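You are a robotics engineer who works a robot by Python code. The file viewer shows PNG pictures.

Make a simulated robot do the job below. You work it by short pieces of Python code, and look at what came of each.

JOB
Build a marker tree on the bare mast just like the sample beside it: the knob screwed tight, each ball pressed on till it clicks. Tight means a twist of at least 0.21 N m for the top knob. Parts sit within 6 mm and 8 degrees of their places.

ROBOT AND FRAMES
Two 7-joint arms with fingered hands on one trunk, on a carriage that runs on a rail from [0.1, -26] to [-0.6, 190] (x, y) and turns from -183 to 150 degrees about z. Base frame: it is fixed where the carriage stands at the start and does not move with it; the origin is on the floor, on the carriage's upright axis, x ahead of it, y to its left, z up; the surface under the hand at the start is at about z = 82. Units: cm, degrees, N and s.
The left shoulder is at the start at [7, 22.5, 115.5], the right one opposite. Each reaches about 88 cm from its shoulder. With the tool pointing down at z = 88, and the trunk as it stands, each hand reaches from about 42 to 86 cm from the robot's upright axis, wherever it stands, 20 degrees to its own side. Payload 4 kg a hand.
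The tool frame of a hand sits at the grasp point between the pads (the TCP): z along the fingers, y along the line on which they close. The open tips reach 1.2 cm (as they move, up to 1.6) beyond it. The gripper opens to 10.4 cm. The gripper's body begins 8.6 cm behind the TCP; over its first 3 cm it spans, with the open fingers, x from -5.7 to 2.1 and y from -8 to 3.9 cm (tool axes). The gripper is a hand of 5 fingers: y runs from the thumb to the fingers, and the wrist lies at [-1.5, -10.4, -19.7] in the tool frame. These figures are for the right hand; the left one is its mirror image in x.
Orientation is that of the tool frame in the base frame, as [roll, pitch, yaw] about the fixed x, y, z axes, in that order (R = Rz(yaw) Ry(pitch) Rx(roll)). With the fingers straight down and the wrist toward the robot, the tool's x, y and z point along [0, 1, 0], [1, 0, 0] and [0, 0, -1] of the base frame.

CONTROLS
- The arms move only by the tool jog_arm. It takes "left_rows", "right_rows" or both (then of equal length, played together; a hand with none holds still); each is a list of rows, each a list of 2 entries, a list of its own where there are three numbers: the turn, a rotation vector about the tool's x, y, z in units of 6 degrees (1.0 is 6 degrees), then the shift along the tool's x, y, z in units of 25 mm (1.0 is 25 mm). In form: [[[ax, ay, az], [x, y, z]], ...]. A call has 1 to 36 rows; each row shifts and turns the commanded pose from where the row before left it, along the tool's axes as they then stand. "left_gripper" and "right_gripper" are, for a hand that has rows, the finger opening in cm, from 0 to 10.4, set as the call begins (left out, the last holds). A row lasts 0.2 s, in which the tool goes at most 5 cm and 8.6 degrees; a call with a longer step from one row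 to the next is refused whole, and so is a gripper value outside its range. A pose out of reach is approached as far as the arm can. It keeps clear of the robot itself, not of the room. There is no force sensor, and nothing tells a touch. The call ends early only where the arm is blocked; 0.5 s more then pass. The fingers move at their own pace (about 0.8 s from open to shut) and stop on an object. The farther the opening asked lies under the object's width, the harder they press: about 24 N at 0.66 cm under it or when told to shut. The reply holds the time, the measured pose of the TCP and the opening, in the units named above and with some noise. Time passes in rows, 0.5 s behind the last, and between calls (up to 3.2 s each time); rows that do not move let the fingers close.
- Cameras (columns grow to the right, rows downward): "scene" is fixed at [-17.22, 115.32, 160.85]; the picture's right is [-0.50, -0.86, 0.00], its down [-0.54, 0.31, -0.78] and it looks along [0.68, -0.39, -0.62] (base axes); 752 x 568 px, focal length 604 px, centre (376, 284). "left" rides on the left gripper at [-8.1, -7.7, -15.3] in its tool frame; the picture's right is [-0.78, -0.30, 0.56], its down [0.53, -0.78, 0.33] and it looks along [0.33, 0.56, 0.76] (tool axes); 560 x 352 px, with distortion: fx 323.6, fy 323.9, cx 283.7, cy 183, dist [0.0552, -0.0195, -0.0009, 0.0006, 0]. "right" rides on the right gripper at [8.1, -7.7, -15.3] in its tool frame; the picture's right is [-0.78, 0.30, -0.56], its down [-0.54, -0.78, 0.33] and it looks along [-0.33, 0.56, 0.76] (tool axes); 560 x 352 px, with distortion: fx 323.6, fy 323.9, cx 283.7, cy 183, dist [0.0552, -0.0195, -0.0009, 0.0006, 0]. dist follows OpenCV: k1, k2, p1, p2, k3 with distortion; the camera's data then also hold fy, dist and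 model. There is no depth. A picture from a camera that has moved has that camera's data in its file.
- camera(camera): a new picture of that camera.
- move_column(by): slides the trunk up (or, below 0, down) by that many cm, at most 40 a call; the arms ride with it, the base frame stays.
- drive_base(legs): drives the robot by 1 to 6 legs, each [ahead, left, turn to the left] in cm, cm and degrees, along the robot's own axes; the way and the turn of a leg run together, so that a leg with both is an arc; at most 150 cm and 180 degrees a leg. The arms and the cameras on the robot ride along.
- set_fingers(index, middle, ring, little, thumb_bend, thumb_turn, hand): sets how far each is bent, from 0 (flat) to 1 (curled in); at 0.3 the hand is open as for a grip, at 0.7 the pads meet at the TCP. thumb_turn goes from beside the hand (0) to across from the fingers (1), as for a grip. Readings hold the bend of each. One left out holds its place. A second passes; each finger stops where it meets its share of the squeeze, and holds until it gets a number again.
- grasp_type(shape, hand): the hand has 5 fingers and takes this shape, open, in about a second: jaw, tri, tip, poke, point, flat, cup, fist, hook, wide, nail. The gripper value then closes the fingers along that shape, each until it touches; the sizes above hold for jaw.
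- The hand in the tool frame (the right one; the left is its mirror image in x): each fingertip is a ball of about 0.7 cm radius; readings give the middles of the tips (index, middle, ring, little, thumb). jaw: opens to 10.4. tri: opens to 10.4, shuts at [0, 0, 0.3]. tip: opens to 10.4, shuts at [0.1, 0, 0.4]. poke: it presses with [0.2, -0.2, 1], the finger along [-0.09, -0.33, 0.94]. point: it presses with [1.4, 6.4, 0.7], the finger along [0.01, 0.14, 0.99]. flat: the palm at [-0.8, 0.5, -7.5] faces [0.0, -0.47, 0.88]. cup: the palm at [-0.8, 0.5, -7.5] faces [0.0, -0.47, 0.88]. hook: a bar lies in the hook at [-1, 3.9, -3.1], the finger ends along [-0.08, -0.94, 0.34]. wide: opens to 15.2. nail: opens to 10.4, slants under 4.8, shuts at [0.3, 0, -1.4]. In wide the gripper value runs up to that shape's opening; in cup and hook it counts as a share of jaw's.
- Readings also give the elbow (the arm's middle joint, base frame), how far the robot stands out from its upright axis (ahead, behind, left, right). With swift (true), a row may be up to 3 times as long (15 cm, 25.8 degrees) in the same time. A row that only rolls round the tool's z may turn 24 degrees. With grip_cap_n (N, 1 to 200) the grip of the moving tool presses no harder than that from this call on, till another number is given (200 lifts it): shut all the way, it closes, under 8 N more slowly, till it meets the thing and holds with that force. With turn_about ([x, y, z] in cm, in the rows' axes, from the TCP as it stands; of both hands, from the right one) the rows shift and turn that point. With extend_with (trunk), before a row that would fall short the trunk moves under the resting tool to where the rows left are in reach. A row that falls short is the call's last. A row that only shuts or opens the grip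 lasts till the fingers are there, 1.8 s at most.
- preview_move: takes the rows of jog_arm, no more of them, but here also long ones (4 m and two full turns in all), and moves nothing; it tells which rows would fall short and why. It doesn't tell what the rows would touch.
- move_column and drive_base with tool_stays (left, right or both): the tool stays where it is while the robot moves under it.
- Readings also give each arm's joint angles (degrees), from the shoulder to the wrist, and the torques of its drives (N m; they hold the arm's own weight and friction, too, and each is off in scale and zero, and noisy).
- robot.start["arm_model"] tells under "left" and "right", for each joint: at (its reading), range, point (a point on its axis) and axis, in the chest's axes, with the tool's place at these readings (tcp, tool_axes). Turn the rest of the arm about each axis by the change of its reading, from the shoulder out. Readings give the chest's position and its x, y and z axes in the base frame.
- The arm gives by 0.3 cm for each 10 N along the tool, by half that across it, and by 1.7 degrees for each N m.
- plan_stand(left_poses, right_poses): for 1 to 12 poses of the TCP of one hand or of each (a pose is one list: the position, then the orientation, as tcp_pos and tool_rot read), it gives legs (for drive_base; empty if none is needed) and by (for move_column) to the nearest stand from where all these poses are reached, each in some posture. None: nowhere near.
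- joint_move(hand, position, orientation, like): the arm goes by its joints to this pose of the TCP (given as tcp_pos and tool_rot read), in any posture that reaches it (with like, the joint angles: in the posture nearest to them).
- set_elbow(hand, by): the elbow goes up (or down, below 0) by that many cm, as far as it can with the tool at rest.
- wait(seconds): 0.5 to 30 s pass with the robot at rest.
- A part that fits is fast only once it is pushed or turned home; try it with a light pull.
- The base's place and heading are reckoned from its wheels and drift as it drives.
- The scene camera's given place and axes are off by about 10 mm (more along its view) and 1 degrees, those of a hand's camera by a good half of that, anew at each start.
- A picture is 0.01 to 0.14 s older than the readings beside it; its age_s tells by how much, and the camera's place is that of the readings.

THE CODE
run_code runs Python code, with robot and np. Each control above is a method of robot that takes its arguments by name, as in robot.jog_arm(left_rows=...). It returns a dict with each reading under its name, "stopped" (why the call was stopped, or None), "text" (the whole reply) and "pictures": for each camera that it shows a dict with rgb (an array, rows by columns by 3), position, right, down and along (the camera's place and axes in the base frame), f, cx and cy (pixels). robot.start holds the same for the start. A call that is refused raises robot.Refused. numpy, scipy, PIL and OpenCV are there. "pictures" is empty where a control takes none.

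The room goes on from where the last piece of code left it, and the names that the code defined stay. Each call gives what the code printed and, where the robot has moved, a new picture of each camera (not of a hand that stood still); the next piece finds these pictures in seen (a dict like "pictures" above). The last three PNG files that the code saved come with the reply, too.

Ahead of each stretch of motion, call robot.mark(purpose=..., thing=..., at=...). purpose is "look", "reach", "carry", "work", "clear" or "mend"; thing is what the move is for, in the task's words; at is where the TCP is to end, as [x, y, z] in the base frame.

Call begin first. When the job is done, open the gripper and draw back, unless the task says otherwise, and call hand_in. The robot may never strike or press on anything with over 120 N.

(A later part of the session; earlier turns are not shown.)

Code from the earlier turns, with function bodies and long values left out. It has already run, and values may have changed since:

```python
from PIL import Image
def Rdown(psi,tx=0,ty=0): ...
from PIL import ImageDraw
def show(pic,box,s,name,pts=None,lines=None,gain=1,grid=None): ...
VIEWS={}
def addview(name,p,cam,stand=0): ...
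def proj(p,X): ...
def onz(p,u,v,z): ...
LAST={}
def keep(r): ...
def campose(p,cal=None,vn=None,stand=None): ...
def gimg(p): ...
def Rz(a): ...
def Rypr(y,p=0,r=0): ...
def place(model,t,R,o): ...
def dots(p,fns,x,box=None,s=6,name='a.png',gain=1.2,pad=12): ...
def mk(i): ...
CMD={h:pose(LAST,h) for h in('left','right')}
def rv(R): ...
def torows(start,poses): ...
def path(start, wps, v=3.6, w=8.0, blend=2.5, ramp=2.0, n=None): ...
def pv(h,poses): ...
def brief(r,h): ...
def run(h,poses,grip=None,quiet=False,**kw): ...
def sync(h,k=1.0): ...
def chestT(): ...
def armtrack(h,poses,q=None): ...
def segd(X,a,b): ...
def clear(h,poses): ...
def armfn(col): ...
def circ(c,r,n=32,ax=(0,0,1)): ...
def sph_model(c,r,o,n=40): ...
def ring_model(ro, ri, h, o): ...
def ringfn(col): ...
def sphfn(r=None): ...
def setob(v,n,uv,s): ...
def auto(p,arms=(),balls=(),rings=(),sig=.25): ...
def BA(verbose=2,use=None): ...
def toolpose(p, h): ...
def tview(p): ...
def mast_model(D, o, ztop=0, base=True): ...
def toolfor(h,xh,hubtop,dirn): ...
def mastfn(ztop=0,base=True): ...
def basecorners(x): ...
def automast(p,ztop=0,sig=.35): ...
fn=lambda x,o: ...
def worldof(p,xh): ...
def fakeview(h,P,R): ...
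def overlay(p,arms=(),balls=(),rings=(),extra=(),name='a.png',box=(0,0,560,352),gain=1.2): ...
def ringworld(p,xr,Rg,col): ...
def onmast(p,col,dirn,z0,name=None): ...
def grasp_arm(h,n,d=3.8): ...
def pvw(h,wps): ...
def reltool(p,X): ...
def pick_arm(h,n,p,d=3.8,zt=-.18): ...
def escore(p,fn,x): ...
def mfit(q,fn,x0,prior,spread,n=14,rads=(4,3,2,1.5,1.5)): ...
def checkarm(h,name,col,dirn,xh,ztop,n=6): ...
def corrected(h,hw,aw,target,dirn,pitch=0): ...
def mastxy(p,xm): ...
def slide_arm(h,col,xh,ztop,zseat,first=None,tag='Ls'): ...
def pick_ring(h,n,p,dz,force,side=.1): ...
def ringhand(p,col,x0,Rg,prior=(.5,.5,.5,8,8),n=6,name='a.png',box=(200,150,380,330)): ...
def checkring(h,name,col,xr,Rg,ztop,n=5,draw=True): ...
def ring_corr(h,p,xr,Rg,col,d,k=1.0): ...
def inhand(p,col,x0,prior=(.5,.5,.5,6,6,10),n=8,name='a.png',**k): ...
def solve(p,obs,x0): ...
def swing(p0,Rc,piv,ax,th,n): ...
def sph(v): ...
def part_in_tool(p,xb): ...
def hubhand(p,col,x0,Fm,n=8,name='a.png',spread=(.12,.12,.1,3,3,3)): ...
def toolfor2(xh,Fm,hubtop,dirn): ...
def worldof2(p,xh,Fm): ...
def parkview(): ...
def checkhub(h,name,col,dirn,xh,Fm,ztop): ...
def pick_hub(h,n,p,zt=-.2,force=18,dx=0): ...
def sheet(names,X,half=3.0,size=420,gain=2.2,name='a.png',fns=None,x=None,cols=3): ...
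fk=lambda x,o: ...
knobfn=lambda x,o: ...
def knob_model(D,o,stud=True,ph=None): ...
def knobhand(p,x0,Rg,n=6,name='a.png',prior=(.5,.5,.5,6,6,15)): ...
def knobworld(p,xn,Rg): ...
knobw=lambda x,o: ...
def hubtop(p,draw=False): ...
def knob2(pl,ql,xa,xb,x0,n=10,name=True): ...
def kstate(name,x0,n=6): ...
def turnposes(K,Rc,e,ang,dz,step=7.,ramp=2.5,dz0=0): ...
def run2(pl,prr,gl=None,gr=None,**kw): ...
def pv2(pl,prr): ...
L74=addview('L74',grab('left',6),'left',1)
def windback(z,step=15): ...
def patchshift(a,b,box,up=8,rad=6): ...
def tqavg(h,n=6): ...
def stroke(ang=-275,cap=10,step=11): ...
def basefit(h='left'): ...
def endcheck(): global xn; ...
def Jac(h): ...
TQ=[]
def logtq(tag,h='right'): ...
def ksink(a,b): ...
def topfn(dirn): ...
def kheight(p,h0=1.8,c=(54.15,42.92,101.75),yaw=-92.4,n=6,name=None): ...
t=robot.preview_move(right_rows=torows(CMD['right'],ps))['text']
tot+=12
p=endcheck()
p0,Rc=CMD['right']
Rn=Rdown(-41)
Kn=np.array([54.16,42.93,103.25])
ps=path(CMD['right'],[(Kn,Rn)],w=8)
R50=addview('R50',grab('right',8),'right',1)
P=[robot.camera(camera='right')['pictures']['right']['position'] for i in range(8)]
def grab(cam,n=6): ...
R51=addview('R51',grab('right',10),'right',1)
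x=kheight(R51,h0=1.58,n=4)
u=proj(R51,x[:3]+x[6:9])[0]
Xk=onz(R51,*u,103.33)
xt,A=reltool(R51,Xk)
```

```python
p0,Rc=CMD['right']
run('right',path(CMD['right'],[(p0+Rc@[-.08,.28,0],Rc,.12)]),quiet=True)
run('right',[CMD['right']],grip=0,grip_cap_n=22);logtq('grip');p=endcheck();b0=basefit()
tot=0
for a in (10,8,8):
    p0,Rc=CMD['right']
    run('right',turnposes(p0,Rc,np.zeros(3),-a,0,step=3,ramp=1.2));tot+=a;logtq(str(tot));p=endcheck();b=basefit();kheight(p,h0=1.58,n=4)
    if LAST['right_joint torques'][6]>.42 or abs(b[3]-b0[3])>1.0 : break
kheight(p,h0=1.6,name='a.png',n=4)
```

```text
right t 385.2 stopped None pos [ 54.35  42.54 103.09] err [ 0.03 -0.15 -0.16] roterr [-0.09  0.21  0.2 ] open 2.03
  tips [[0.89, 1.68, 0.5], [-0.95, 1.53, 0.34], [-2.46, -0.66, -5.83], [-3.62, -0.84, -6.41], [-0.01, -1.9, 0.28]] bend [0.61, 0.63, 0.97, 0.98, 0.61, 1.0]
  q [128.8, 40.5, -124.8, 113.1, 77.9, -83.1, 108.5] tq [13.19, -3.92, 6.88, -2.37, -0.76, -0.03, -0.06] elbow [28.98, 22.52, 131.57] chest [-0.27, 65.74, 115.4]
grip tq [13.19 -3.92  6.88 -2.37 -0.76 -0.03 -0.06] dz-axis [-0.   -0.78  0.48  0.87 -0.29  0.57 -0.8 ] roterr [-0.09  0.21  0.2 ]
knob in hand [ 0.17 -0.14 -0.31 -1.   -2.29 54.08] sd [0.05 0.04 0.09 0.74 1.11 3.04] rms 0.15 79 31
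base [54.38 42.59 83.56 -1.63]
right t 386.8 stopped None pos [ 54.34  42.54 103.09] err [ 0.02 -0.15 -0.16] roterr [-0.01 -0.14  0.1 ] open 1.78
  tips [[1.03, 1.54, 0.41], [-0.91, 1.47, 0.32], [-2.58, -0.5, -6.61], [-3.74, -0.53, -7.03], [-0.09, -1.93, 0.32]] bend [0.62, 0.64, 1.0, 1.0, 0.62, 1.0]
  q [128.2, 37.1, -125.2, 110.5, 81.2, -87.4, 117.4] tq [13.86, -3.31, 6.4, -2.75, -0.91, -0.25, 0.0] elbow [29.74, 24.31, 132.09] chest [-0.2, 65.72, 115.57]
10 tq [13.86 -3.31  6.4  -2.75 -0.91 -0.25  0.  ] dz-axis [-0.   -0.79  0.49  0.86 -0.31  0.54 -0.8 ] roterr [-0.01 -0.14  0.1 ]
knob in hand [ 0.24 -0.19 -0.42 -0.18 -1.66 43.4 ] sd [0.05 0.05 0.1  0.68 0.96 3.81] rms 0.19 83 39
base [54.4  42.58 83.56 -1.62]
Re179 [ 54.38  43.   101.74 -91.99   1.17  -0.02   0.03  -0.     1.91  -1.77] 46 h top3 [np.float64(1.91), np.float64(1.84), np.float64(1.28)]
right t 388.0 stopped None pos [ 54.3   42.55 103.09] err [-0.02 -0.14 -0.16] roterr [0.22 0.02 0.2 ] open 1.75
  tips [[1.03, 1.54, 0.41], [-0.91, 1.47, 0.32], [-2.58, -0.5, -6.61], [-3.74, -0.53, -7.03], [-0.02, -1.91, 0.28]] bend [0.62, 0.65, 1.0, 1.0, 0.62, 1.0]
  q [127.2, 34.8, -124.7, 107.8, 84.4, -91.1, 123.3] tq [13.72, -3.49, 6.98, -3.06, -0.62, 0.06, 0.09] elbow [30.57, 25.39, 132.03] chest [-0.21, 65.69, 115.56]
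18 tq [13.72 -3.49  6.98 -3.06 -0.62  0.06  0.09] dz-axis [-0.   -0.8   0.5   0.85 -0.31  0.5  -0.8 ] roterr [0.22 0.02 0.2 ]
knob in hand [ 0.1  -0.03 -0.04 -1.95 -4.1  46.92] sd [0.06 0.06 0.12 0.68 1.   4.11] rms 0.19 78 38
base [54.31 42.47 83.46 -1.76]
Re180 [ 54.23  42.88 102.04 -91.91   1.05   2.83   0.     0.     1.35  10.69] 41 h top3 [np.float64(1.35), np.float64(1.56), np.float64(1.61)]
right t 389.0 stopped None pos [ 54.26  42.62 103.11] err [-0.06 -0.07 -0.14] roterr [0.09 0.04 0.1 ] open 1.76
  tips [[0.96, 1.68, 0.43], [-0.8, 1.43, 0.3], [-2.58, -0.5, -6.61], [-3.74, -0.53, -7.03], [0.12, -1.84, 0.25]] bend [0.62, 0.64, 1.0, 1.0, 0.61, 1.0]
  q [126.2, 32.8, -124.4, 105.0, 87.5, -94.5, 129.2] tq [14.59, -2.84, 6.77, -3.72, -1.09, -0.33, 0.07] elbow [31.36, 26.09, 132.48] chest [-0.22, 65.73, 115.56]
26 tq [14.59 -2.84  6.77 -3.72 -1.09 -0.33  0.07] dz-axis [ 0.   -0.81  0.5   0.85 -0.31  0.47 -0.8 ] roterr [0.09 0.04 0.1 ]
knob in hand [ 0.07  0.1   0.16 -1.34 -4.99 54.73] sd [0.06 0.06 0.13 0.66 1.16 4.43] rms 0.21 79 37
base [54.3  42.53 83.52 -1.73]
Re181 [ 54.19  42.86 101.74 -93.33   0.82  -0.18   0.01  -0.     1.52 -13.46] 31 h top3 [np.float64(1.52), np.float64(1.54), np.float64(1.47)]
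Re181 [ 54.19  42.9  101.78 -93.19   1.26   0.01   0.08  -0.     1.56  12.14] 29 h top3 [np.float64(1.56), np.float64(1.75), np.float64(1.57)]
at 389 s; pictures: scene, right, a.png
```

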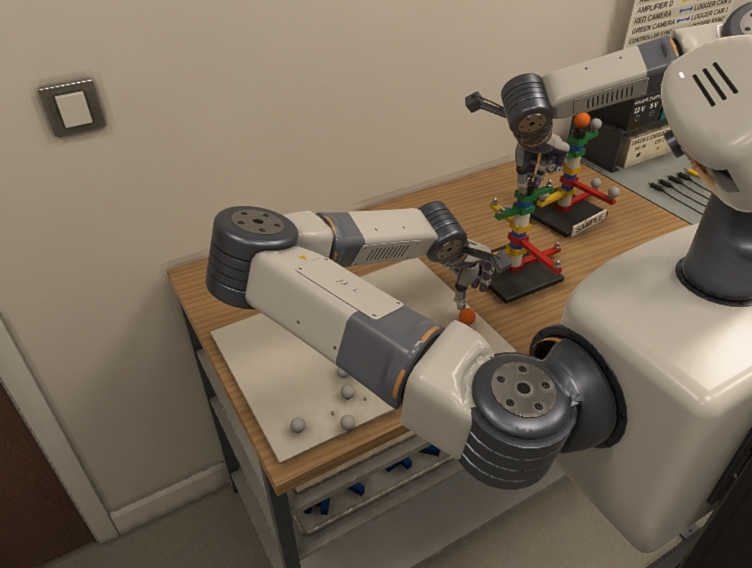

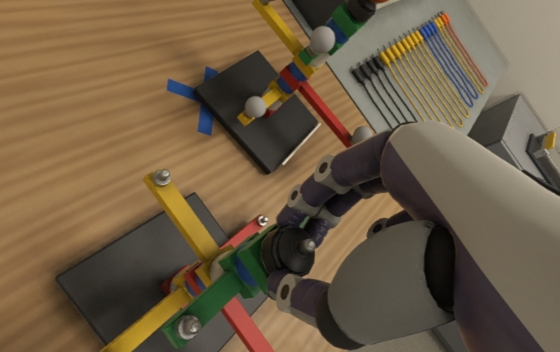

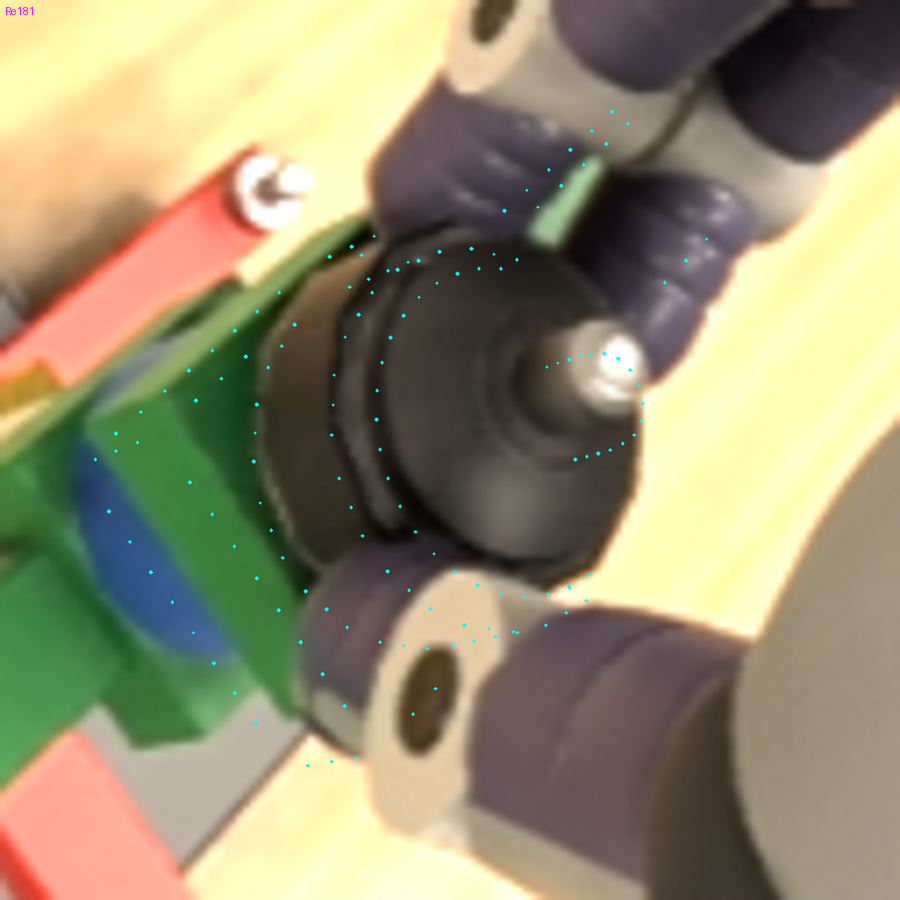

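```python
ks=[k for k in VIEWS if k.startswith('Re1')];print(ks)
names=['Re172','Re173','Re174','Re175','R51']+ks[-4:]
im=Image.new('RGB',(1350,1350))
for i,n in enumerate(names[:9]):
    a=show(VIEWS[n],(254,216,324,286),450/70,None,gain=2.8);ImageDraw.Draw(a).text((5,5),n,fill=(255,0,255));im.paste(a,(450*(i%3),450*(i//3)))
im.save('a.png')
```

```text
['Re156', 'Re158', 'Re160', 'Re161', 'Re162', 'Re163', 'Re164', 'Re167', 'Re168', 'Re169', 'Re170', 'Re171', 'Re172', 'Re173', 'Re174', 'Re175', 'Re178', 'Re179', 'Re180', 'Re181']
at 389 s; pictures: a.png
```

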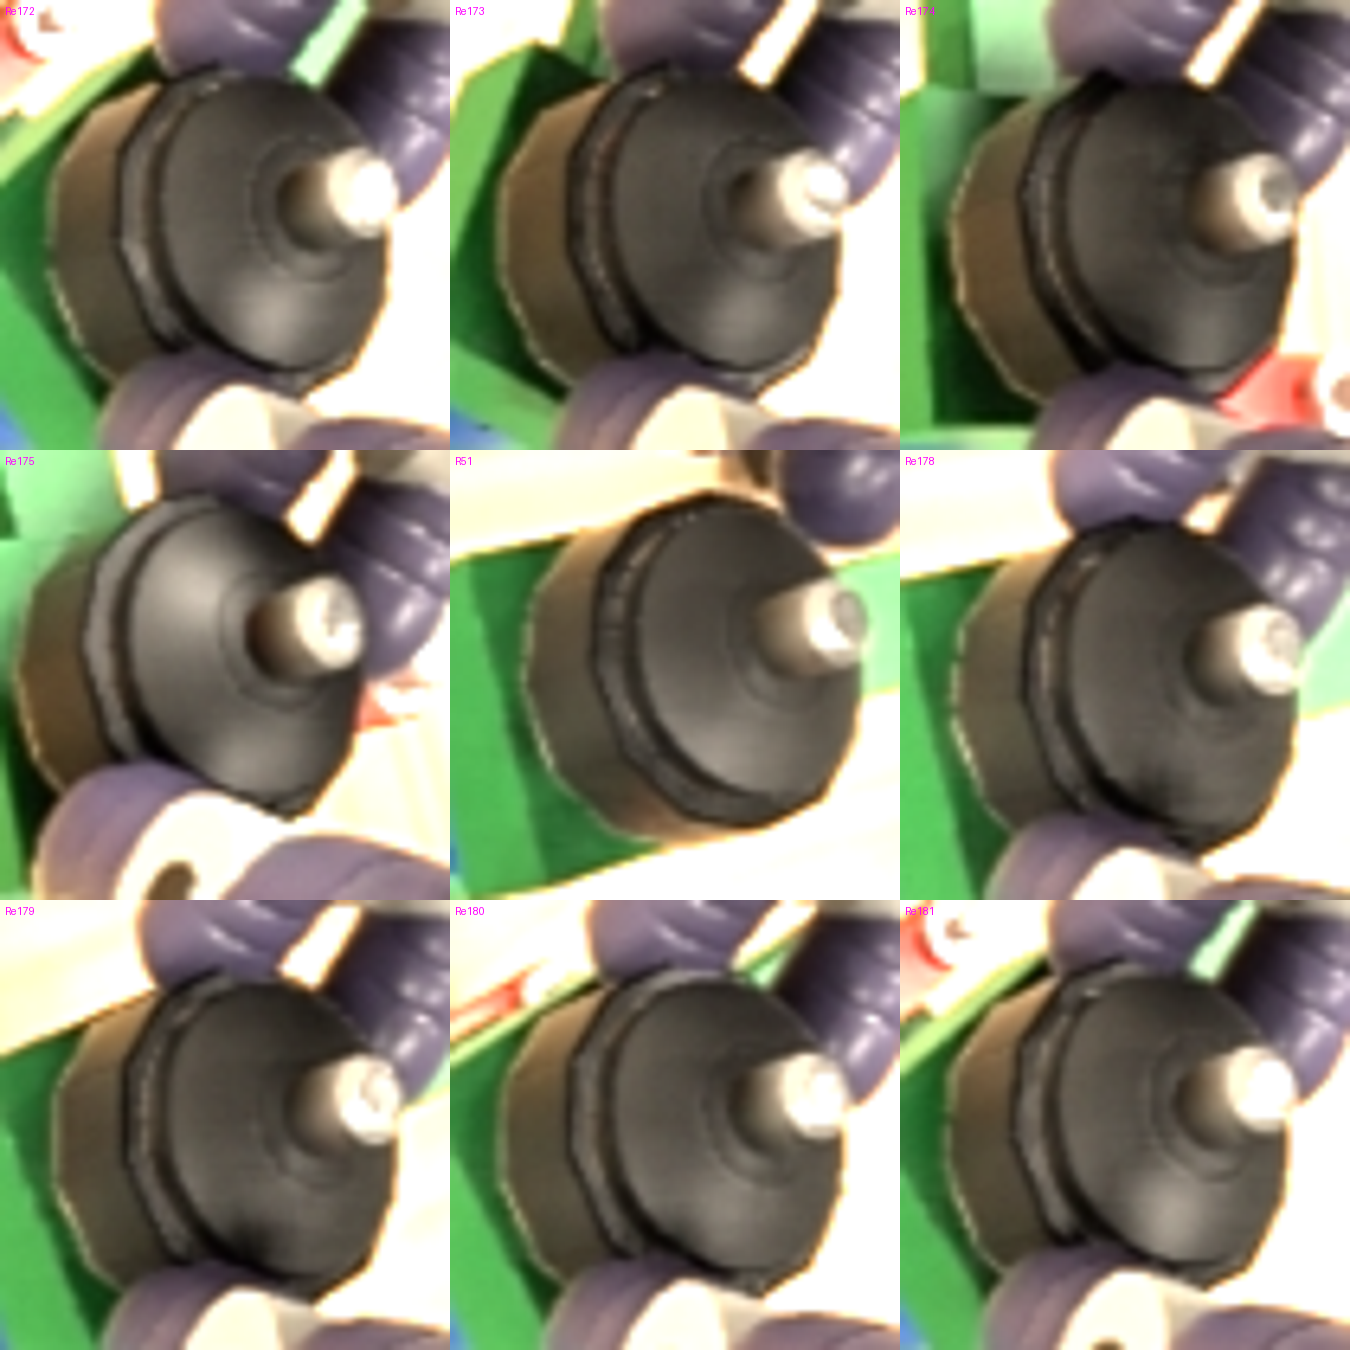

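```python
for a in (16,16,16):
    p0,Rc=CMD['right']
    run('right',turnposes(p0,Rc,np.zeros(3),-a,0,step=4,ramp=1.2));tot+=a;logtq(str(tot));p=endcheck();b=basefit()
    if LAST['right_joint torques'][6]>.4 or abs(b[3]-b0[3])>1.0 : break
ks=[k for k in VIEWS if k.startswith('Re1')]
im=Image.new('RGB',(1350,450))
for i,n in enumerate(ks[-3:]):
    a=show(VIEWS[n],(254,216,324,286),450/70,None,gain=2.8);ImageDraw.Draw(a).text((5,5),n,fill=(255,0,255));im.paste(a,(450*(i%3),450*(i//3)))
im.save('a.png')
```

```text
right t 390.4 stopped None pos [ 54.31  42.67 103.11] err [-0.01 -0.02 -0.14] roterr [0.29 0.14 0.3 ] open 1.76
  tips [[0.96, 1.68, 0.43], [-0.8, 1.43, 0.3], [-2.58, -0.5, -6.61], [-3.74, -0.53, -7.03], [0.04, -1.9, 0.26]] bend [0.62, 0.64, 1.0, 1.0, 0.62, 1.0]
  q [125.0, 28.6, -124.9, 98.0, 95.3, -100.0, 139.8] tq [15.49, -2.1, 5.68, -3.74, -1.23, -0.53, 0.12] elbow [32.52, 28.43, 131.96] chest [-0.21, 65.76, 115.38]
42 tq [15.49 -2.1   5.68 -3.74 -1.23 -0.53  0.12] dz-axis [ 0.   -0.82  0.5   0.83 -0.31  0.39 -0.8 ] roterr [0.29 0.14 0.3 ]
knob in hand [ 0.25 -0.15 -0.36 -0.9  -3.04 52.49] sd [0.06 0.05 0.12 0.72 1.14 3.85] rms 0.2 80 39
base [54.34 42.5  83.42 -1.66]
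right t 391.9 stopped None pos [ 54.32  42.68 103.19] err [ 0.   -0.01 -0.06] roterr [ 0.08 -0.11  0.3 ] open 1.76
  tips [[0.96, 1.68, 0.43], [-0.8, 1.43, 0.3], [-2.58, -0.5, -6.61], [-3.74, -0.53, -7.03], [0.04, -1.9, 0.26]] bend [0.62, 0.64, 1.0, 1.0, 0.62, 1.0]
  q [122.7, 25.7, -124.6, 91.0, 102.2, -105.3, 150.6] tq [15.98, -1.66, 5.49, -3.93, -0.97, -0.94, 0.12] elbow [33.81, 30.04, 130.97] chest [-0.19, 65.78, 115.38]
58 tq [15.98 -1.66  5.49 -3.93 -0.97 -0.94  0.12] dz-axis [ 0.   -0.84  0.49  0.83 -0.29  0.3  -0.8 ] roterr [ 0.08 -0.11  0.3 ]
knob in hand [ 0.28 -0.18 -0.41 -0.38 -0.8  53.31] sd [0.05 0.04 0.1  0.75 1.29 3.  ] rms 0.22 80 37
base [54.38 42.51 83.4  -1.75]
right t 393.3 stopped None pos [ 54.35  42.73 103.21] err [ 0.03  0.04 -0.04] roterr [ 0.  -0.   0.3] open 1.78
  tips [[0.96, 1.68, 0.43], [-0.86, 1.54, 0.35], [-2.58, -0.5, -6.61], [-3.74, -0.53, -7.03], [0.04, -1.9, 0.26]] bend [0.62, 0.64, 1.0, 1.0, 0.61, 1.0]
  q [120.8, 23.3, -125.6, 83.5, 110.0, -108.9, 160.9] tq [18.14, -0.46, 5.08, -4.66, -1.44, -1.12, 0.24] elbow [34.99, 31.31, 130.87] chest [-0.27, 65.86, 115.45]
74 tq [18.14 -0.46  5.08 -4.66 -1.44 -1.12  0.24] dz-axis [ 0.   -0.86  0.47  0.82 -0.28  0.2  -0.8 ] roterr [ 0.  -0.   0.3]
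knob in hand [ 0.27 -0.17 -0.37  0.01  1.36 49.85] sd [0.05 0.05 0.1  0.67 1.2  3.32] rms 0.15 77 37
base [54.33 42.55 83.45 -1.63]
at 393 s; pictures: scene, right, a.png
```

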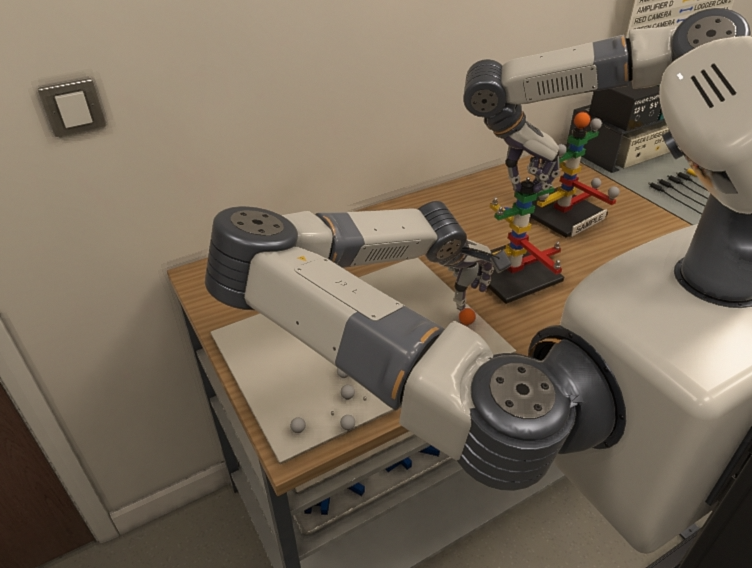

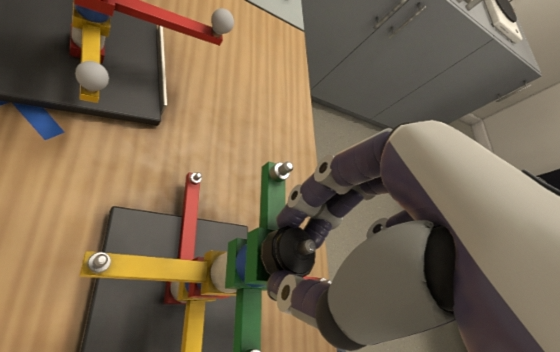

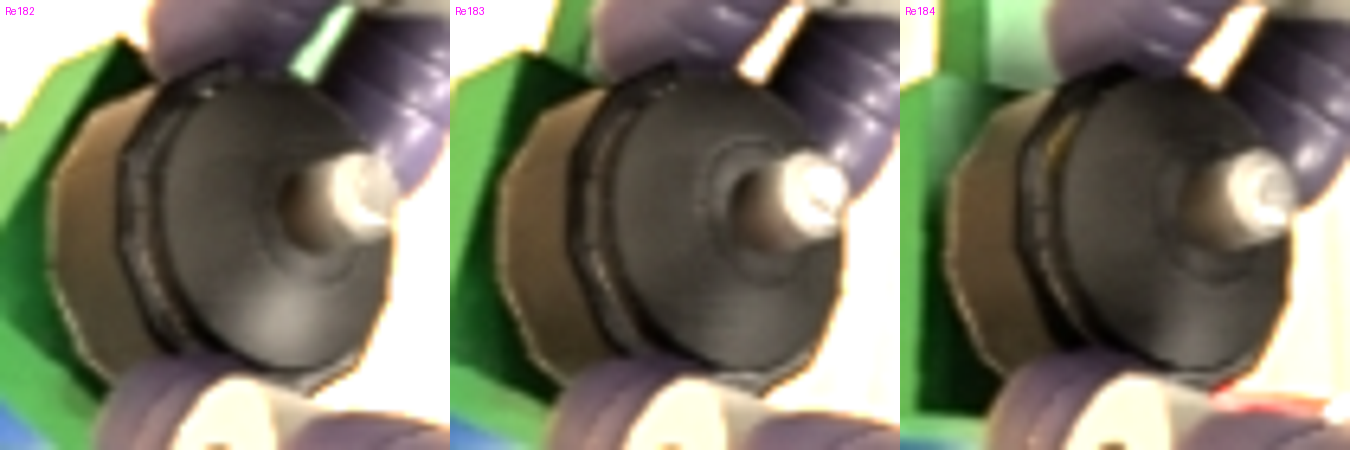

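```python
for i,t in enumerate(TQ):print(i,t[0],np.round(t[1]),t[2],np.round(t[4],2))
def wrench(i,base):
    t=TQ[i];tb=np.mean([TQ[j][2] for j in base],0);J=t[3];w=1/np.array([.5,.5,.5,.35,.2,.2,.06])
    A=np.r_[J.T*w[:,None],np.diag(1/np.array([10,10,10,.15,.15,1]))];y=np.r_[(t[2]-tb)*w,np.zeros(6)]
    x=np.linalg.lstsq(A,y,rcond=None)[0];sd=np.sqrt(np.diag(np.linalg.inv(A.T@A)));print(t[0],'F',np.round(x[:3],1),'M',np.round(x[3:],2),'sd Mz',round(sd[5],2))
wrench(13,[4]);wrench(14,[4]);wrench(len(TQ)-1,[4]);wrench(22,[3,11]);wrench(len(TQ)-2,[12])
```

```text
0 grip [ 103.   35. -102.   64.  134. -110. -116.] [17.01 -1.99  6.67 -1.16  0.68 -0.43 -0.09] [-0.08  0.27 -0.3 ]
1 120 [ 127.   60. -123.  111.   96.  -48.   18.] [11.41 -6.95  9.24 -1.39  0.29  1.37  0.13] [0.22 0.02 0.1 ]
2 170 [ 129.   49. -124.  117.   73.  -72.   87.] [12.03 -6.37  8.03 -2.16 -0.46  1.24  0.16] [-0. -0.  0.]
3 220 [ 126.   32. -124.  105.   88.  -96.  130.] [15.49 -2.64  7.35 -3.57 -1.13  0.11  0.12] [ 0.22 -0.02  0.  ]
4 270 [ 122.   22. -128.   82.  114. -108.  163.] [17.85 -1.06  5.44 -3.92 -0.9  -0.62  0.06] [-0.09  0.05  0.1 ]
5 free [ 104.   34. -102.   64.  135. -110. -117.] [18.05 -1.19  6.82 -1.1   0.53 -0.23 -0.02] [ 0.09 -0.05  0.2 ]
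6 grip [ 104.   34. -103.   64.  135. -110. -117.] [17.74 -1.86  6.61 -1.39  0.49 -0.54 -0.02] [-0.  -0.   0.1]
7 70 [ 113.   55. -109.   90.  133.  -66.  -55.] [13.76 -4.6   8.07 -0.41  0.94  0.55  0.02] [ 0.31  0.06 -0.2 ]
8 120 [ 126.   60. -122.  111.   95.  -49.   18.] [11.65 -7.29  8.59 -0.47  0.62  1.41  0.15] [ 0.05 -0.08  0.1 ]
9 170 [ 130.   49. -124.  117.   73.  -71.   87.] [11.51 -6.68  9.   -1.86 -0.27  1.53  0.19] [0.22 0.03 0.  ]
10 195 [ 129.   40. -125.  113.   79.  -84.  111.] [13.63 -4.95  7.86 -3.07 -0.85  0.93  0.14] [0.14 0.01 0.2 ]
11 220 [ 127.   32. -125.  105.   89.  -94.  130.] [14.68 -3.31  7.66 -3.91 -0.98  0.17  0.13] [0.07 0.35 0.1 ]
12 245 [ 124.   27. -125.   94.  100. -103.  147.] [15.63 -2.77  6.92 -3.85 -0.78 -0.22  0.13] [0.2  0.09 0.3 ]
13 270 [ 121.   23. -126.   82.  112. -110.  163.] [17.38 -1.12  5.97 -4.23 -0.77 -0.54  0.26] [ 0.  -0.   0.6]
14 282 [ 121.   20. -130.   77.  121. -110.  171.] [18.9   0.54  4.43 -5.42 -1.92 -0.25  0.29] [-0.15  0.13  0.1 ]
15 w [ 121.   20. -130.   77.  121. -109.  171.] [17.75 -0.5   4.61 -4.56 -1.12 -0.54  0.09] [-0.27 -0.17 -0.2 ]
16 w [ 121.   20. -130.   77.  120. -110.  171.] [17.5  -0.37  5.12 -3.78 -0.74 -0.65 -0.09] [-0.27 -0.17 -0.2 ]
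17 w [ 121.   20. -130.   77.  120. -110.  170.] [16.79 -1.55  5.18 -4.16 -0.5  -0.64 -0.08] [-0.27 -0.17 -0.1 ]
18 open [ 129.   40. -125.  113.   78.  -83.  109.] [13.63 -3.09  6.75 -2.72 -0.75 -0.13 -0.03] [-0.02  0.28  0.3 ]
19 grip [ 129.   40. -125.  113.   78.  -83.  108.] [13.19 -3.92  6.88 -2.37 -0.76 -0.03 -0.06] [-0.09  0.21  0.2 ]
20 10 [ 128.   37. -125.  110.   81.  -87.  117.] [13.86 -3.31  6.4  -2.75 -0.91 -0.25  0.  ] [-0.01 -0.14  0.1 ]
21 18 [ 127.   35. -125.  108.   84.  -91.  123.] [13.72 -3.49  6.98 -3.06 -0.62  0.06  0.09] [0.22 0.02 0.2 ]
22 26 [ 126.   33. -124.  105.   88.  -94.  129.] [14.59 -2.84  6.77 -3.72 -1.09 -0.33  0.07] [0.09 0.04 0.1 ]
23 42 [ 125.   29. -125.   98.   95. -100.  140.] [15.49 -2.1   5.68 -3.74 -1.23 -0.53  0.12] [0.29 0.14 0.3 ]
24 58 [ 123.   26. -125.   91.  102. -105.  151.] [15.98 -1.66  5.49 -3.93 -0.97 -0.94  0.12] [ 0.08 -0.11  0.3 ]
25 74 [ 121.   23. -126.   84.  110. -109.  161.] [18.14 -0.46  5.08 -4.66 -1.44 -1.12  0.24] [ 0.  -0.   0.3]
270 F [ 0.4  0.9 -0.3] M [-0.01  0.02 -0.28] sd Mz 0.11
282 F [ 4.4 -3.3  0.5] M [ 0.09 -0.   -0.1 ] sd Mz 0.11
74 F [ 0.7 -2.3  1.1] M [-0.06  0.02 -0.11] sd Mz 0.11
26 F [-0.6 -1.7 -0.6] M [-0.06  0.    0.01] sd Mz 0.11
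58 F [-1.3 -3.6  0.6] M [0.01 0.   0.04] sd Mz 0.11
at 393 s; pictures: none, as the robot has not moved
```

```python
p0,Rc=CMD['right']
run('right',[CMD['right']],grip=4.2,quiet=True)
run('right',turnposes(p0,Rc,np.zeros(3),225,.05,step=14));logtq('open')
R52=addview('R52',grab('right',8),'right',1)
x=kheight(R52,h0=1.55,c=(54.35,42.75,101.75),yaw=-91.7,name='a.png',n=6)
u=proj(R52,x[:3]+x[6:9])[0];xt=onz(tview(R52),*u,-.1);print(xt);b0=basefit()
```

```text
right t 399.0 stopped None pos [ 54.38  42.73 103.22] err [ 0.06  0.04 -0.08] roterr [0.47 0.17 0.1 ] open 4.34
  tips [[0.87, 2.76, 0.41], [-0.86, 2.84, 0.24], [-2.43, -0.78, -5.52], [-3.53, -0.91, -6.19], [0.08, -2.87, 0.34]] bend [0.54, 0.54, 0.95, 0.96, 0.53, 1.0]
  q [106.2, 47.6, -103.2, 77.4, 137.9, -85.8, -82.4] tq [15.42, -3.07, 7.69, -1.23, 0.72, 0.08, -0.06] elbow [30.48, 19.74, 121.48] chest [-0.28, 65.82, 115.28]
open tq [15.42 -3.07  7.69 -1.23  0.72  0.08 -0.06] dz-axis [ 0.   -0.96  0.19  0.98  0.02 -0.6  -0.79] roterr [0.47 0.17 0.1 ]
R52 [ 54.45  42.73 101.76 -93.41   1.11  -0.26  -0.01   0.     1.57  -9.44] 72 h top3 [np.float64(1.57), np.float64(1.58), np.float64(1.58)]
[-0.14 -0.03 -0.1 ]
base [54.35 42.52 83.42 -1.74]
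at 399 s; pictures: scene, right, a.png
```

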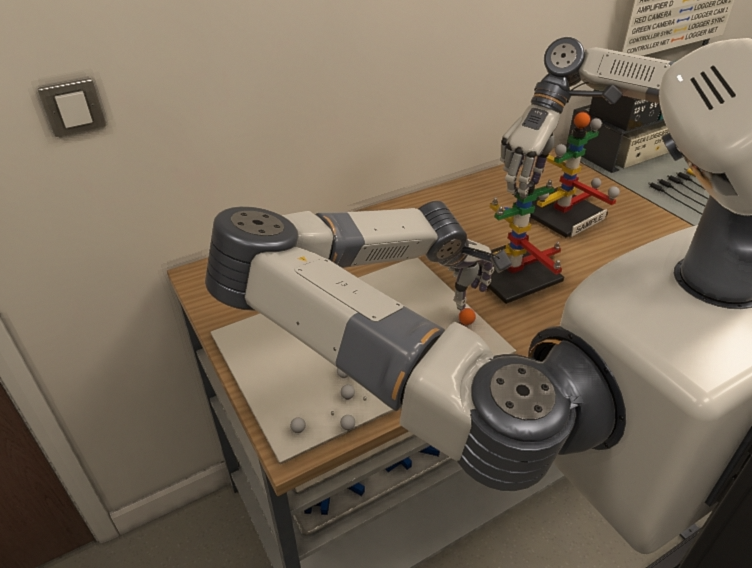

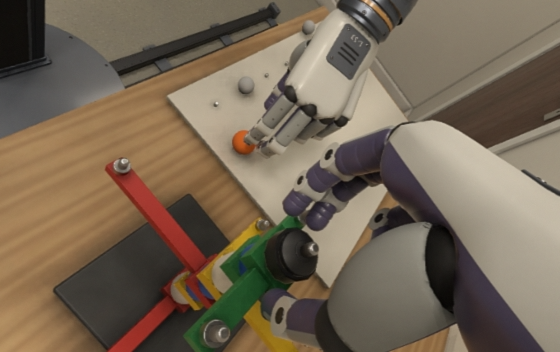

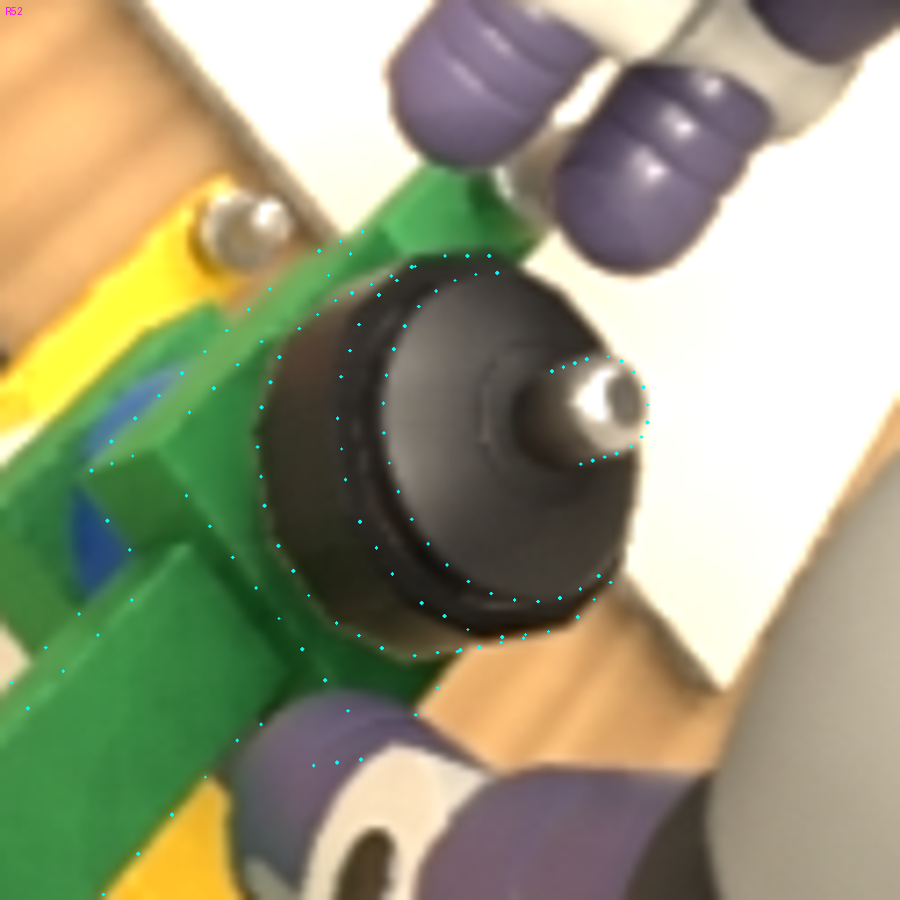

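```python
run('right',[CMD['right']],grip=0,grip_cap_n=20);logtq('grip');p=endcheck()
tot=0
for a,base in ((28,[7]),(25,None),(25,[1,8]),(25,None),(25,[2,9])):
    p0,Rc=CMD['right']
    run('right',turnposes(p0,Rc,np.zeros(3),-a,0,step=5,ramp=1.2));tot+=a;logtq(str(tot));p=endcheck();b=basefit()
    if base:wrench(len(TQ)-1,base)
    if LAST['right_joint torques'][6]>.36 or abs(b[3]-b0[3])>1.0 or TQ[-1][4][2]>.65: break
ks=[k for k in VIEWS if k.startswith('Re1')]
im=Image.new('RGB',(1350,900))
for i,n in enumerate(ks[-6:]):
    a=show(VIEWS[n],(254,216,324,286),450/70,None,gain=2.8);ImageDraw.Draw(a).text((5,5),n,fill=(255,0,255));im.paste(a,(450*(i%3),450*(i//3)))
im.save('a.png')
```

```text
right t 400.8 stopped None pos [ 54.37  42.74 103.2 ] err [ 0.05  0.05 -0.1 ] roterr [ 0.32  0.01 -0.1 ] open 2.11
  tips [[0.91, 1.64, 0.39], [-0.93, 1.72, 0.34], [-2.52, -0.66, -5.89], [-3.59, -0.75, -6.6], [-0.16, -2.0, 0.26]] bend [0.62, 0.63, 0.98, 0.99, 0.61, 1.0]
  q [106.3, 47.6, -103.2, 77.4, 137.9, -85.8, -82.2] tq [15.51, -2.72, 7.64, -1.65, 0.5, 0.13, -0.05] elbow [30.48, 19.74, 121.48] chest [-0.28, 65.83, 115.28]
grip tq [15.51 -2.72  7.64 -1.65  0.5   0.13 -0.05] dz-axis [ 0.   -0.96  0.19  0.98  0.02 -0.6  -0.79] roterr [ 0.32  0.01 -0.1 ]
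knob in hand [  0.34  -0.19  -0.48 -10.29   3.58  48.49] sd [0.06 0.06 0.13 1.12 1.67 5.72] rms 0.14 49 21
right t 402.5 stopped None pos [ 54.39  42.73 103.19] err [ 0.07  0.04 -0.11] roterr [0.04 0.3  0.4 ] open 1.93
  tips [[0.99, 1.57, 0.43], [-0.76, 1.68, 0.26], [-2.48, -0.43, -6.57], [-3.76, -0.42, -7.05], [-0.21, -1.87, 0.15]] bend [0.63, 0.63, 1.0, 1.0, 0.62, 1.0]
  q [111.1, 55.3, -107.4, 89.7, 131.9, -67.5, -55.6] tq [14.77, -3.05, 8.19, -1.38, 0.35, 0.56, 0.01] elbow [26.62, 16.75, 122.17] chest [-0.28, 65.79, 115.31]
28 tq [14.77 -3.05  8.19 -1.38  0.35  0.56  0.01] dz-axis [-0.   -0.93  0.2   0.98  0.   -0.5  -0.8 ] roterr [0.04 0.3  0.4 ]
knob in hand [  0.56  -0.51  -0.88 -16.63   1.22  42.85] sd [0.06 0.06 0.11 1.49 1.77 5.41] rms 0.26 59 22
base [54.37 42.51 83.39 -1.77]
28 F [ 0.6 -3.3  1.5] M [-0.02 -0.05 -0.09] sd Mz 0.11
right t 404.7 stopped None pos [ 54.31  42.59 103.23] err [-0.01 -0.1  -0.07] roterr [0.19 0.11 0.4 ] open 1.93
  tips [[0.82, 1.67, 0.55], [-0.86, 1.7, 0.25], [-2.48, -0.43, -6.57], [-3.76, -0.42, -7.05], [0.08, -1.87, 0.26]] bend [0.62, 0.63, 1.0, 1.0, 0.61, 1.0]
  q [118.4, 59.9, -114.3, 101.0, 118.3, -53.5, -24.4] tq [13.86, -4.09, 8.89, -1.25, 0.38, 0.46, 0.13] elbow [23.66, 14.91, 123.46] chest [-0.12, 65.8, 115.43]
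53 tq [13.86 -4.09  8.89 -1.25  0.38  0.46  0.13] dz-axis [ 0.   -0.88  0.24  0.97 -0.03 -0.25 -0.8 ] roterr [0.19 0.11 0.4 ]
knob in hand [  0.45  -0.39  -0.63 -15.46   2.53  51.59] sd [0.06 0.05 0.11 1.03 1.3  3.42] rms 0.22 59 25
base [54.33 42.54 83.55 -1.61]
right t 406.5 stopped None pos [ 54.28  42.59 103.23] err [-0.04 -0.1  -0.07] roterr [ 0.19 -0.12  0.4 ] open 1.92
  tips [[0.89, 1.69, 0.35], [-0.84, 1.67, 0.33], [-2.48, -0.43, -6.57], [-3.76, -0.42, -7.05], [-0.03, -1.9, 0.29]] bend [0.62, 0.63, 1.0, 1.0, 0.62, 1.0]
  q [126.6, 60.1, -122.5, 110.6, 96.5, -48.0, 16.5] tq [12.68, -5.66, 8.66, -2.79, -0.35, 0.92, 0.08] elbow [22.16, 14.85, 125.52] chest [-0.15, 65.78, 115.47]
78 tq [12.68 -5.66  8.66 -2.79 -0.35  0.92  0.08] dz-axis [-0.   -0.8   0.3   0.95 -0.1   0.17 -0.8 ] roterr [ 0.19 -0.12  0.4 ]
knob in hand [  0.6   -0.47  -0.91 -17.44   8.88  45.29] sd [0.06 0.05 0.12 0.96 1.19 4.93] rms 0.23 58 24
base [54.31 42.51 83.56 -1.55]
78 F [ 0.8 -4.7  1.8] M [-0.03 -0.01 -0.14] sd Mz 0.12
right t 408.1 stopped None pos [ 54.27  42.63 103.23] err [-0.05 -0.06 -0.07] roterr [ 0.41 -0.05  0.2 ] open 1.87
  tips [[0.88, 1.63, 0.37], [-0.72, 1.73, 0.45], [-2.48, -0.43, -6.57], [-3.76, -0.42, -7.05], [-0.23, -1.92, 0.24]] bend [0.62, 0.63, 1.0, 1.0, 0.62, 1.0]
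  q [126.8, 57.3, -121.4, 116.4, 77.1, -58.1, 56.2] tq [13.58, -4.9, 8.42, -3.2, -0.94, 0.19, 0.13] elbow [22.97, 15.45, 126.69] chest [-0.17, 65.73, 115.56]
103 tq [13.58 -4.9   8.42 -3.2  -0.94  0.19  0.13] dz-axis [ 0.   -0.8   0.32  0.95 -0.13  0.5  -0.8 ] roterr [ 0.41 -0.05  0.2 ]
knob in hand [  0.64  -0.54  -0.84 -18.91   0.6   45.04] sd [0.05 0.05 0.09 0.92 1.38 4.29] rms 0.23 60 27
base [54.33 42.52 83.55 -1.62]
right t 410.0 stopped None pos [ 54.45  43.12 103.31] err [0.13 0.43 0.01] roterr [ 0.1  -0.03  0.6 ] open 1.86
  tips [[0.89, 1.34, 0.37], [-0.67, 1.97, 0.46], [-2.48, -0.43, -6.57], [-3.76, -0.42, -7.05], [-0.02, -1.74, 0.28]] bend [0.66, 0.61, 1.0, 1.0, 0.62, 1.0]
  q [127.2, 49.4, -122.0, 117.1, 72.2, -72.1, 86.5] tq [13.14, -1.9, 5.1, -4.29, -1.06, -2.16, -0.03] elbow [26.28, 18.58, 128.76] chest [-0.18, 65.88, 115.61]
128 tq [13.14 -1.9   5.1  -4.29 -1.06 -2.16 -0.03] dz-axis [ 0.   -0.8   0.39  0.92 -0.21  0.6  -0.8 ] roterr [ 0.1  -0.03  0.6 ]
knob in hand [  1.25  -0.92  -1.73 -16.73   6.    58.01] sd [0.08 0.06 0.15 1.24 1.48 6.15] rms 0.18 40 14
base [54.3  42.48 83.56 -1.68]
128 F [ -4.7 -14.5   3.4] M [-0.03 -0.03 -0.39] sd Mz 0.11
at 410 s; pictures: scene, right, a.png
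```

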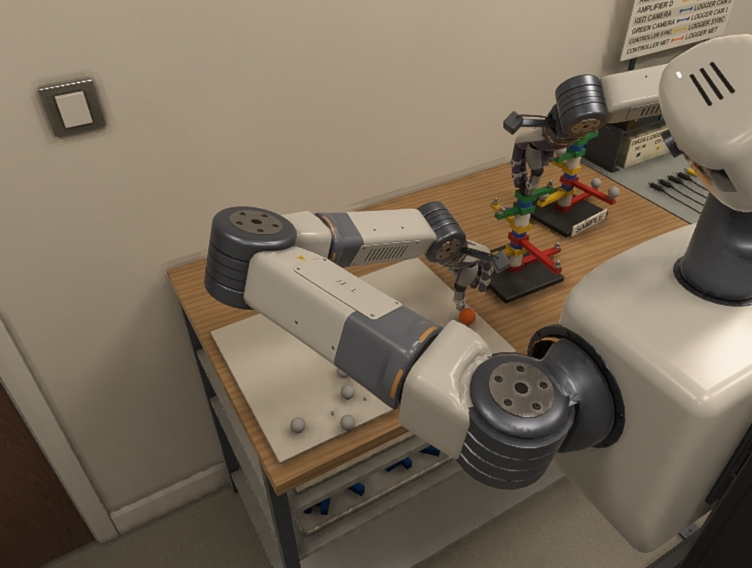

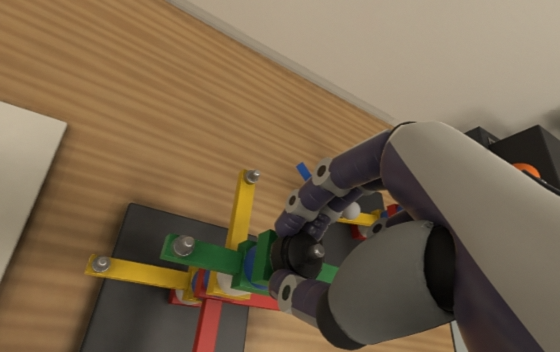

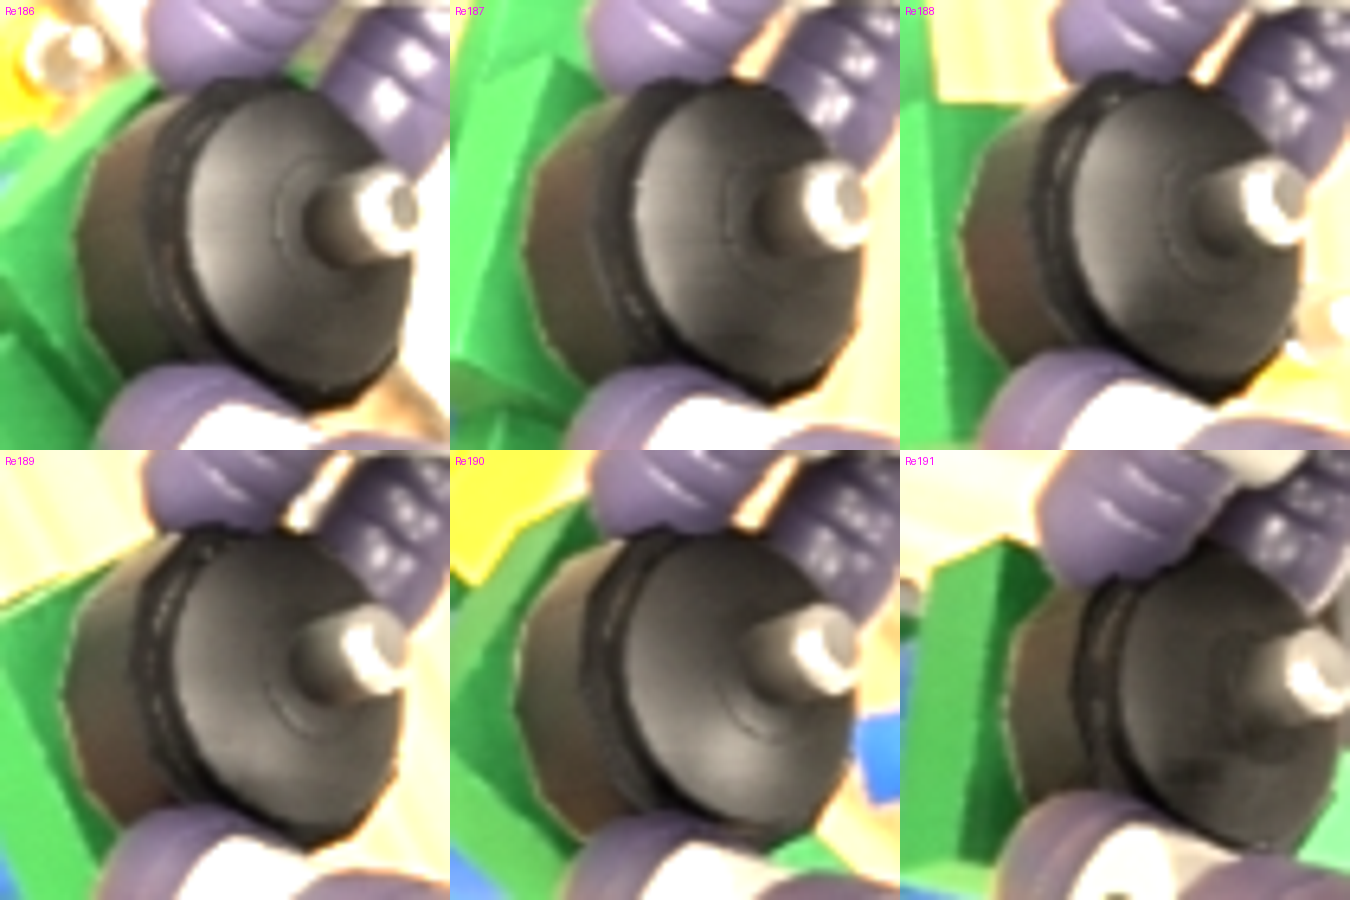

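```python
run('right',[CMD['right']],grip=4.2);logtq('open')
R53=addview('R53',grab('right',8),'right',1)
x=kheight(R53,h0=1.55,c=(54.35,42.75,101.75),yaw=-92.7,name='a.png',n=8)
u=proj(R53,x[:3]+x[6:9])[0];xt=onz(tview(R53),*u,-.1);print(xt);b0=basefit()
for n in ['Re186','Re187','Re188','Re189','Re190','Re191']: kheight(VIEWS[n],h0=1.55,c=(54.38,42.75,101.75),yaw=-93,n=6)
```

```text
right t 412.2 stopped None pos [ 54.31  42.68 103.27] err [-0.01 -0.01 -0.03] roterr [-0.06  0.13 -0.1 ] open 4.28
  tips [[0.92, 2.76, 0.41], [-0.9, 2.79, 0.36], [-2.47, -0.67, -5.61], [-3.59, -0.84, -6.2], [-0.03, -2.93, 0.31]] bend [0.54, 0.53, 0.95, 0.96, 0.53, 1.0]
  q [127.2, 49.5, -122.2, 117.1, 72.2, -72.6, 86.9] tq [11.96, -3.96, 7.03, -2.29, -0.8, 0.2, -0.03] elbow [26.13, 18.85, 129.25] chest [-0.25, 65.84, 115.62]
open tq [11.96 -3.96  7.03 -2.29 -0.8   0.2  -0.03] dz-axis [ 0.   -0.8   0.39  0.92 -0.21  0.6  -0.8 ] roterr [-0.06  0.13 -0.1 ]
R53 [ 54.37  42.89 101.75 -94.22   1.13  -0.04   0.     0.01   1.55  25.34] 77 h top3 [np.float64(1.55), np.float64(1.55), np.float64(1.54)]
[-0.03  0.08 -0.1 ]
base [54.38 42.62 83.55 -1.68]
Re186 [ 54.48  42.77 101.77 -93.72   0.87  -0.21  -0.01   0.     1.56  -4.15] 66 h top3 [np.float64(1.56), np.float64(1.56), np.float64(1.56)]
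Re187 [ 54.45  42.74 101.75 -94.57   0.6   -0.92  -0.     0.     1.54   5.67] 66 h top3 [np.float64(1.54), np.float64(1.54), np.float64(1.54)]
Re188 [ 54.2   42.68 101.84 -94.59   0.34  -0.9   -0.     0.06   1.52   8.11] 68 h top3 [np.float64(1.52), np.float64(1.53), np.float64(1.53)]
Re189 [ 54.35  42.81 101.83 -94.46   0.82  -1.41  -0.    -0.05   1.5   11.71] 69 h top3 [np.float64(1.5), np.float64(1.52), np.float64(1.52)]
Re190 [ 54.41  42.8  101.82 -94.87   0.31  -0.95   0.     0.02   1.52  21.61] 66 h top3 [np.float64(1.52), np.float64(1.52), np.float64(1.52)]
Re191 [ 54.4   42.47 101.44 -92.57   1.03   0.03   0.06   0.     1.5   21.2 ] 37 h top3 [np.float64(1.5), np.float64(1.55), np.float64(1.53)]
at 412 s; pictures: scene, right, a.png
```

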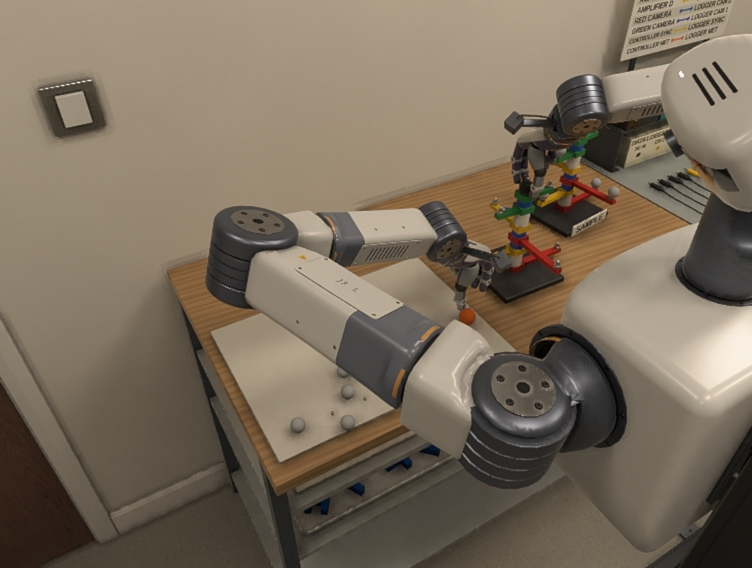

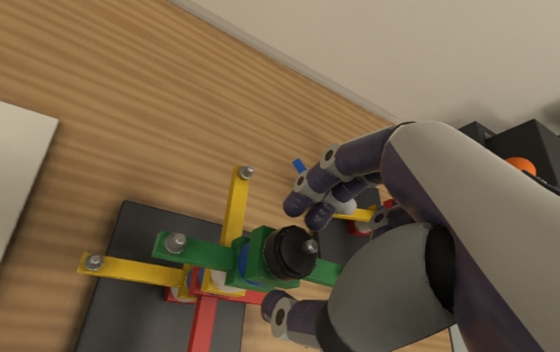

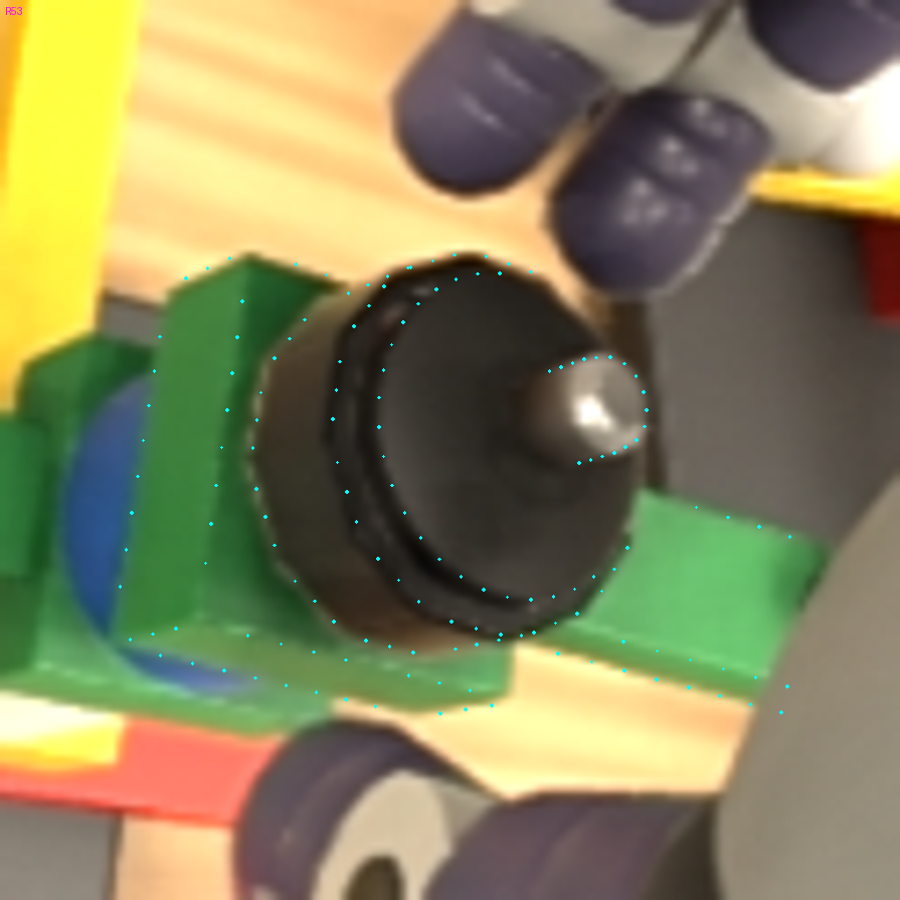

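```python
L75=addview('L75',grab('left',16),'left',1)
a=show(L74,(70,0,350,170),4,None,gain=1.5,grid=20);b=show(L75,(70,0,350,170),4,None,gain=1.5,grid=20)
im=Image.new('RGB',(1120,1360));im.paste(a,(0,0));im.paste(b,(0,680));im.save('a.png')
print(campose(L74)[0],campose(L75)[0])
```

```text
[ 35.5   64.56 104.76] [ 35.49  64.55 104.75]
at 412 s; pictures: a.png
```

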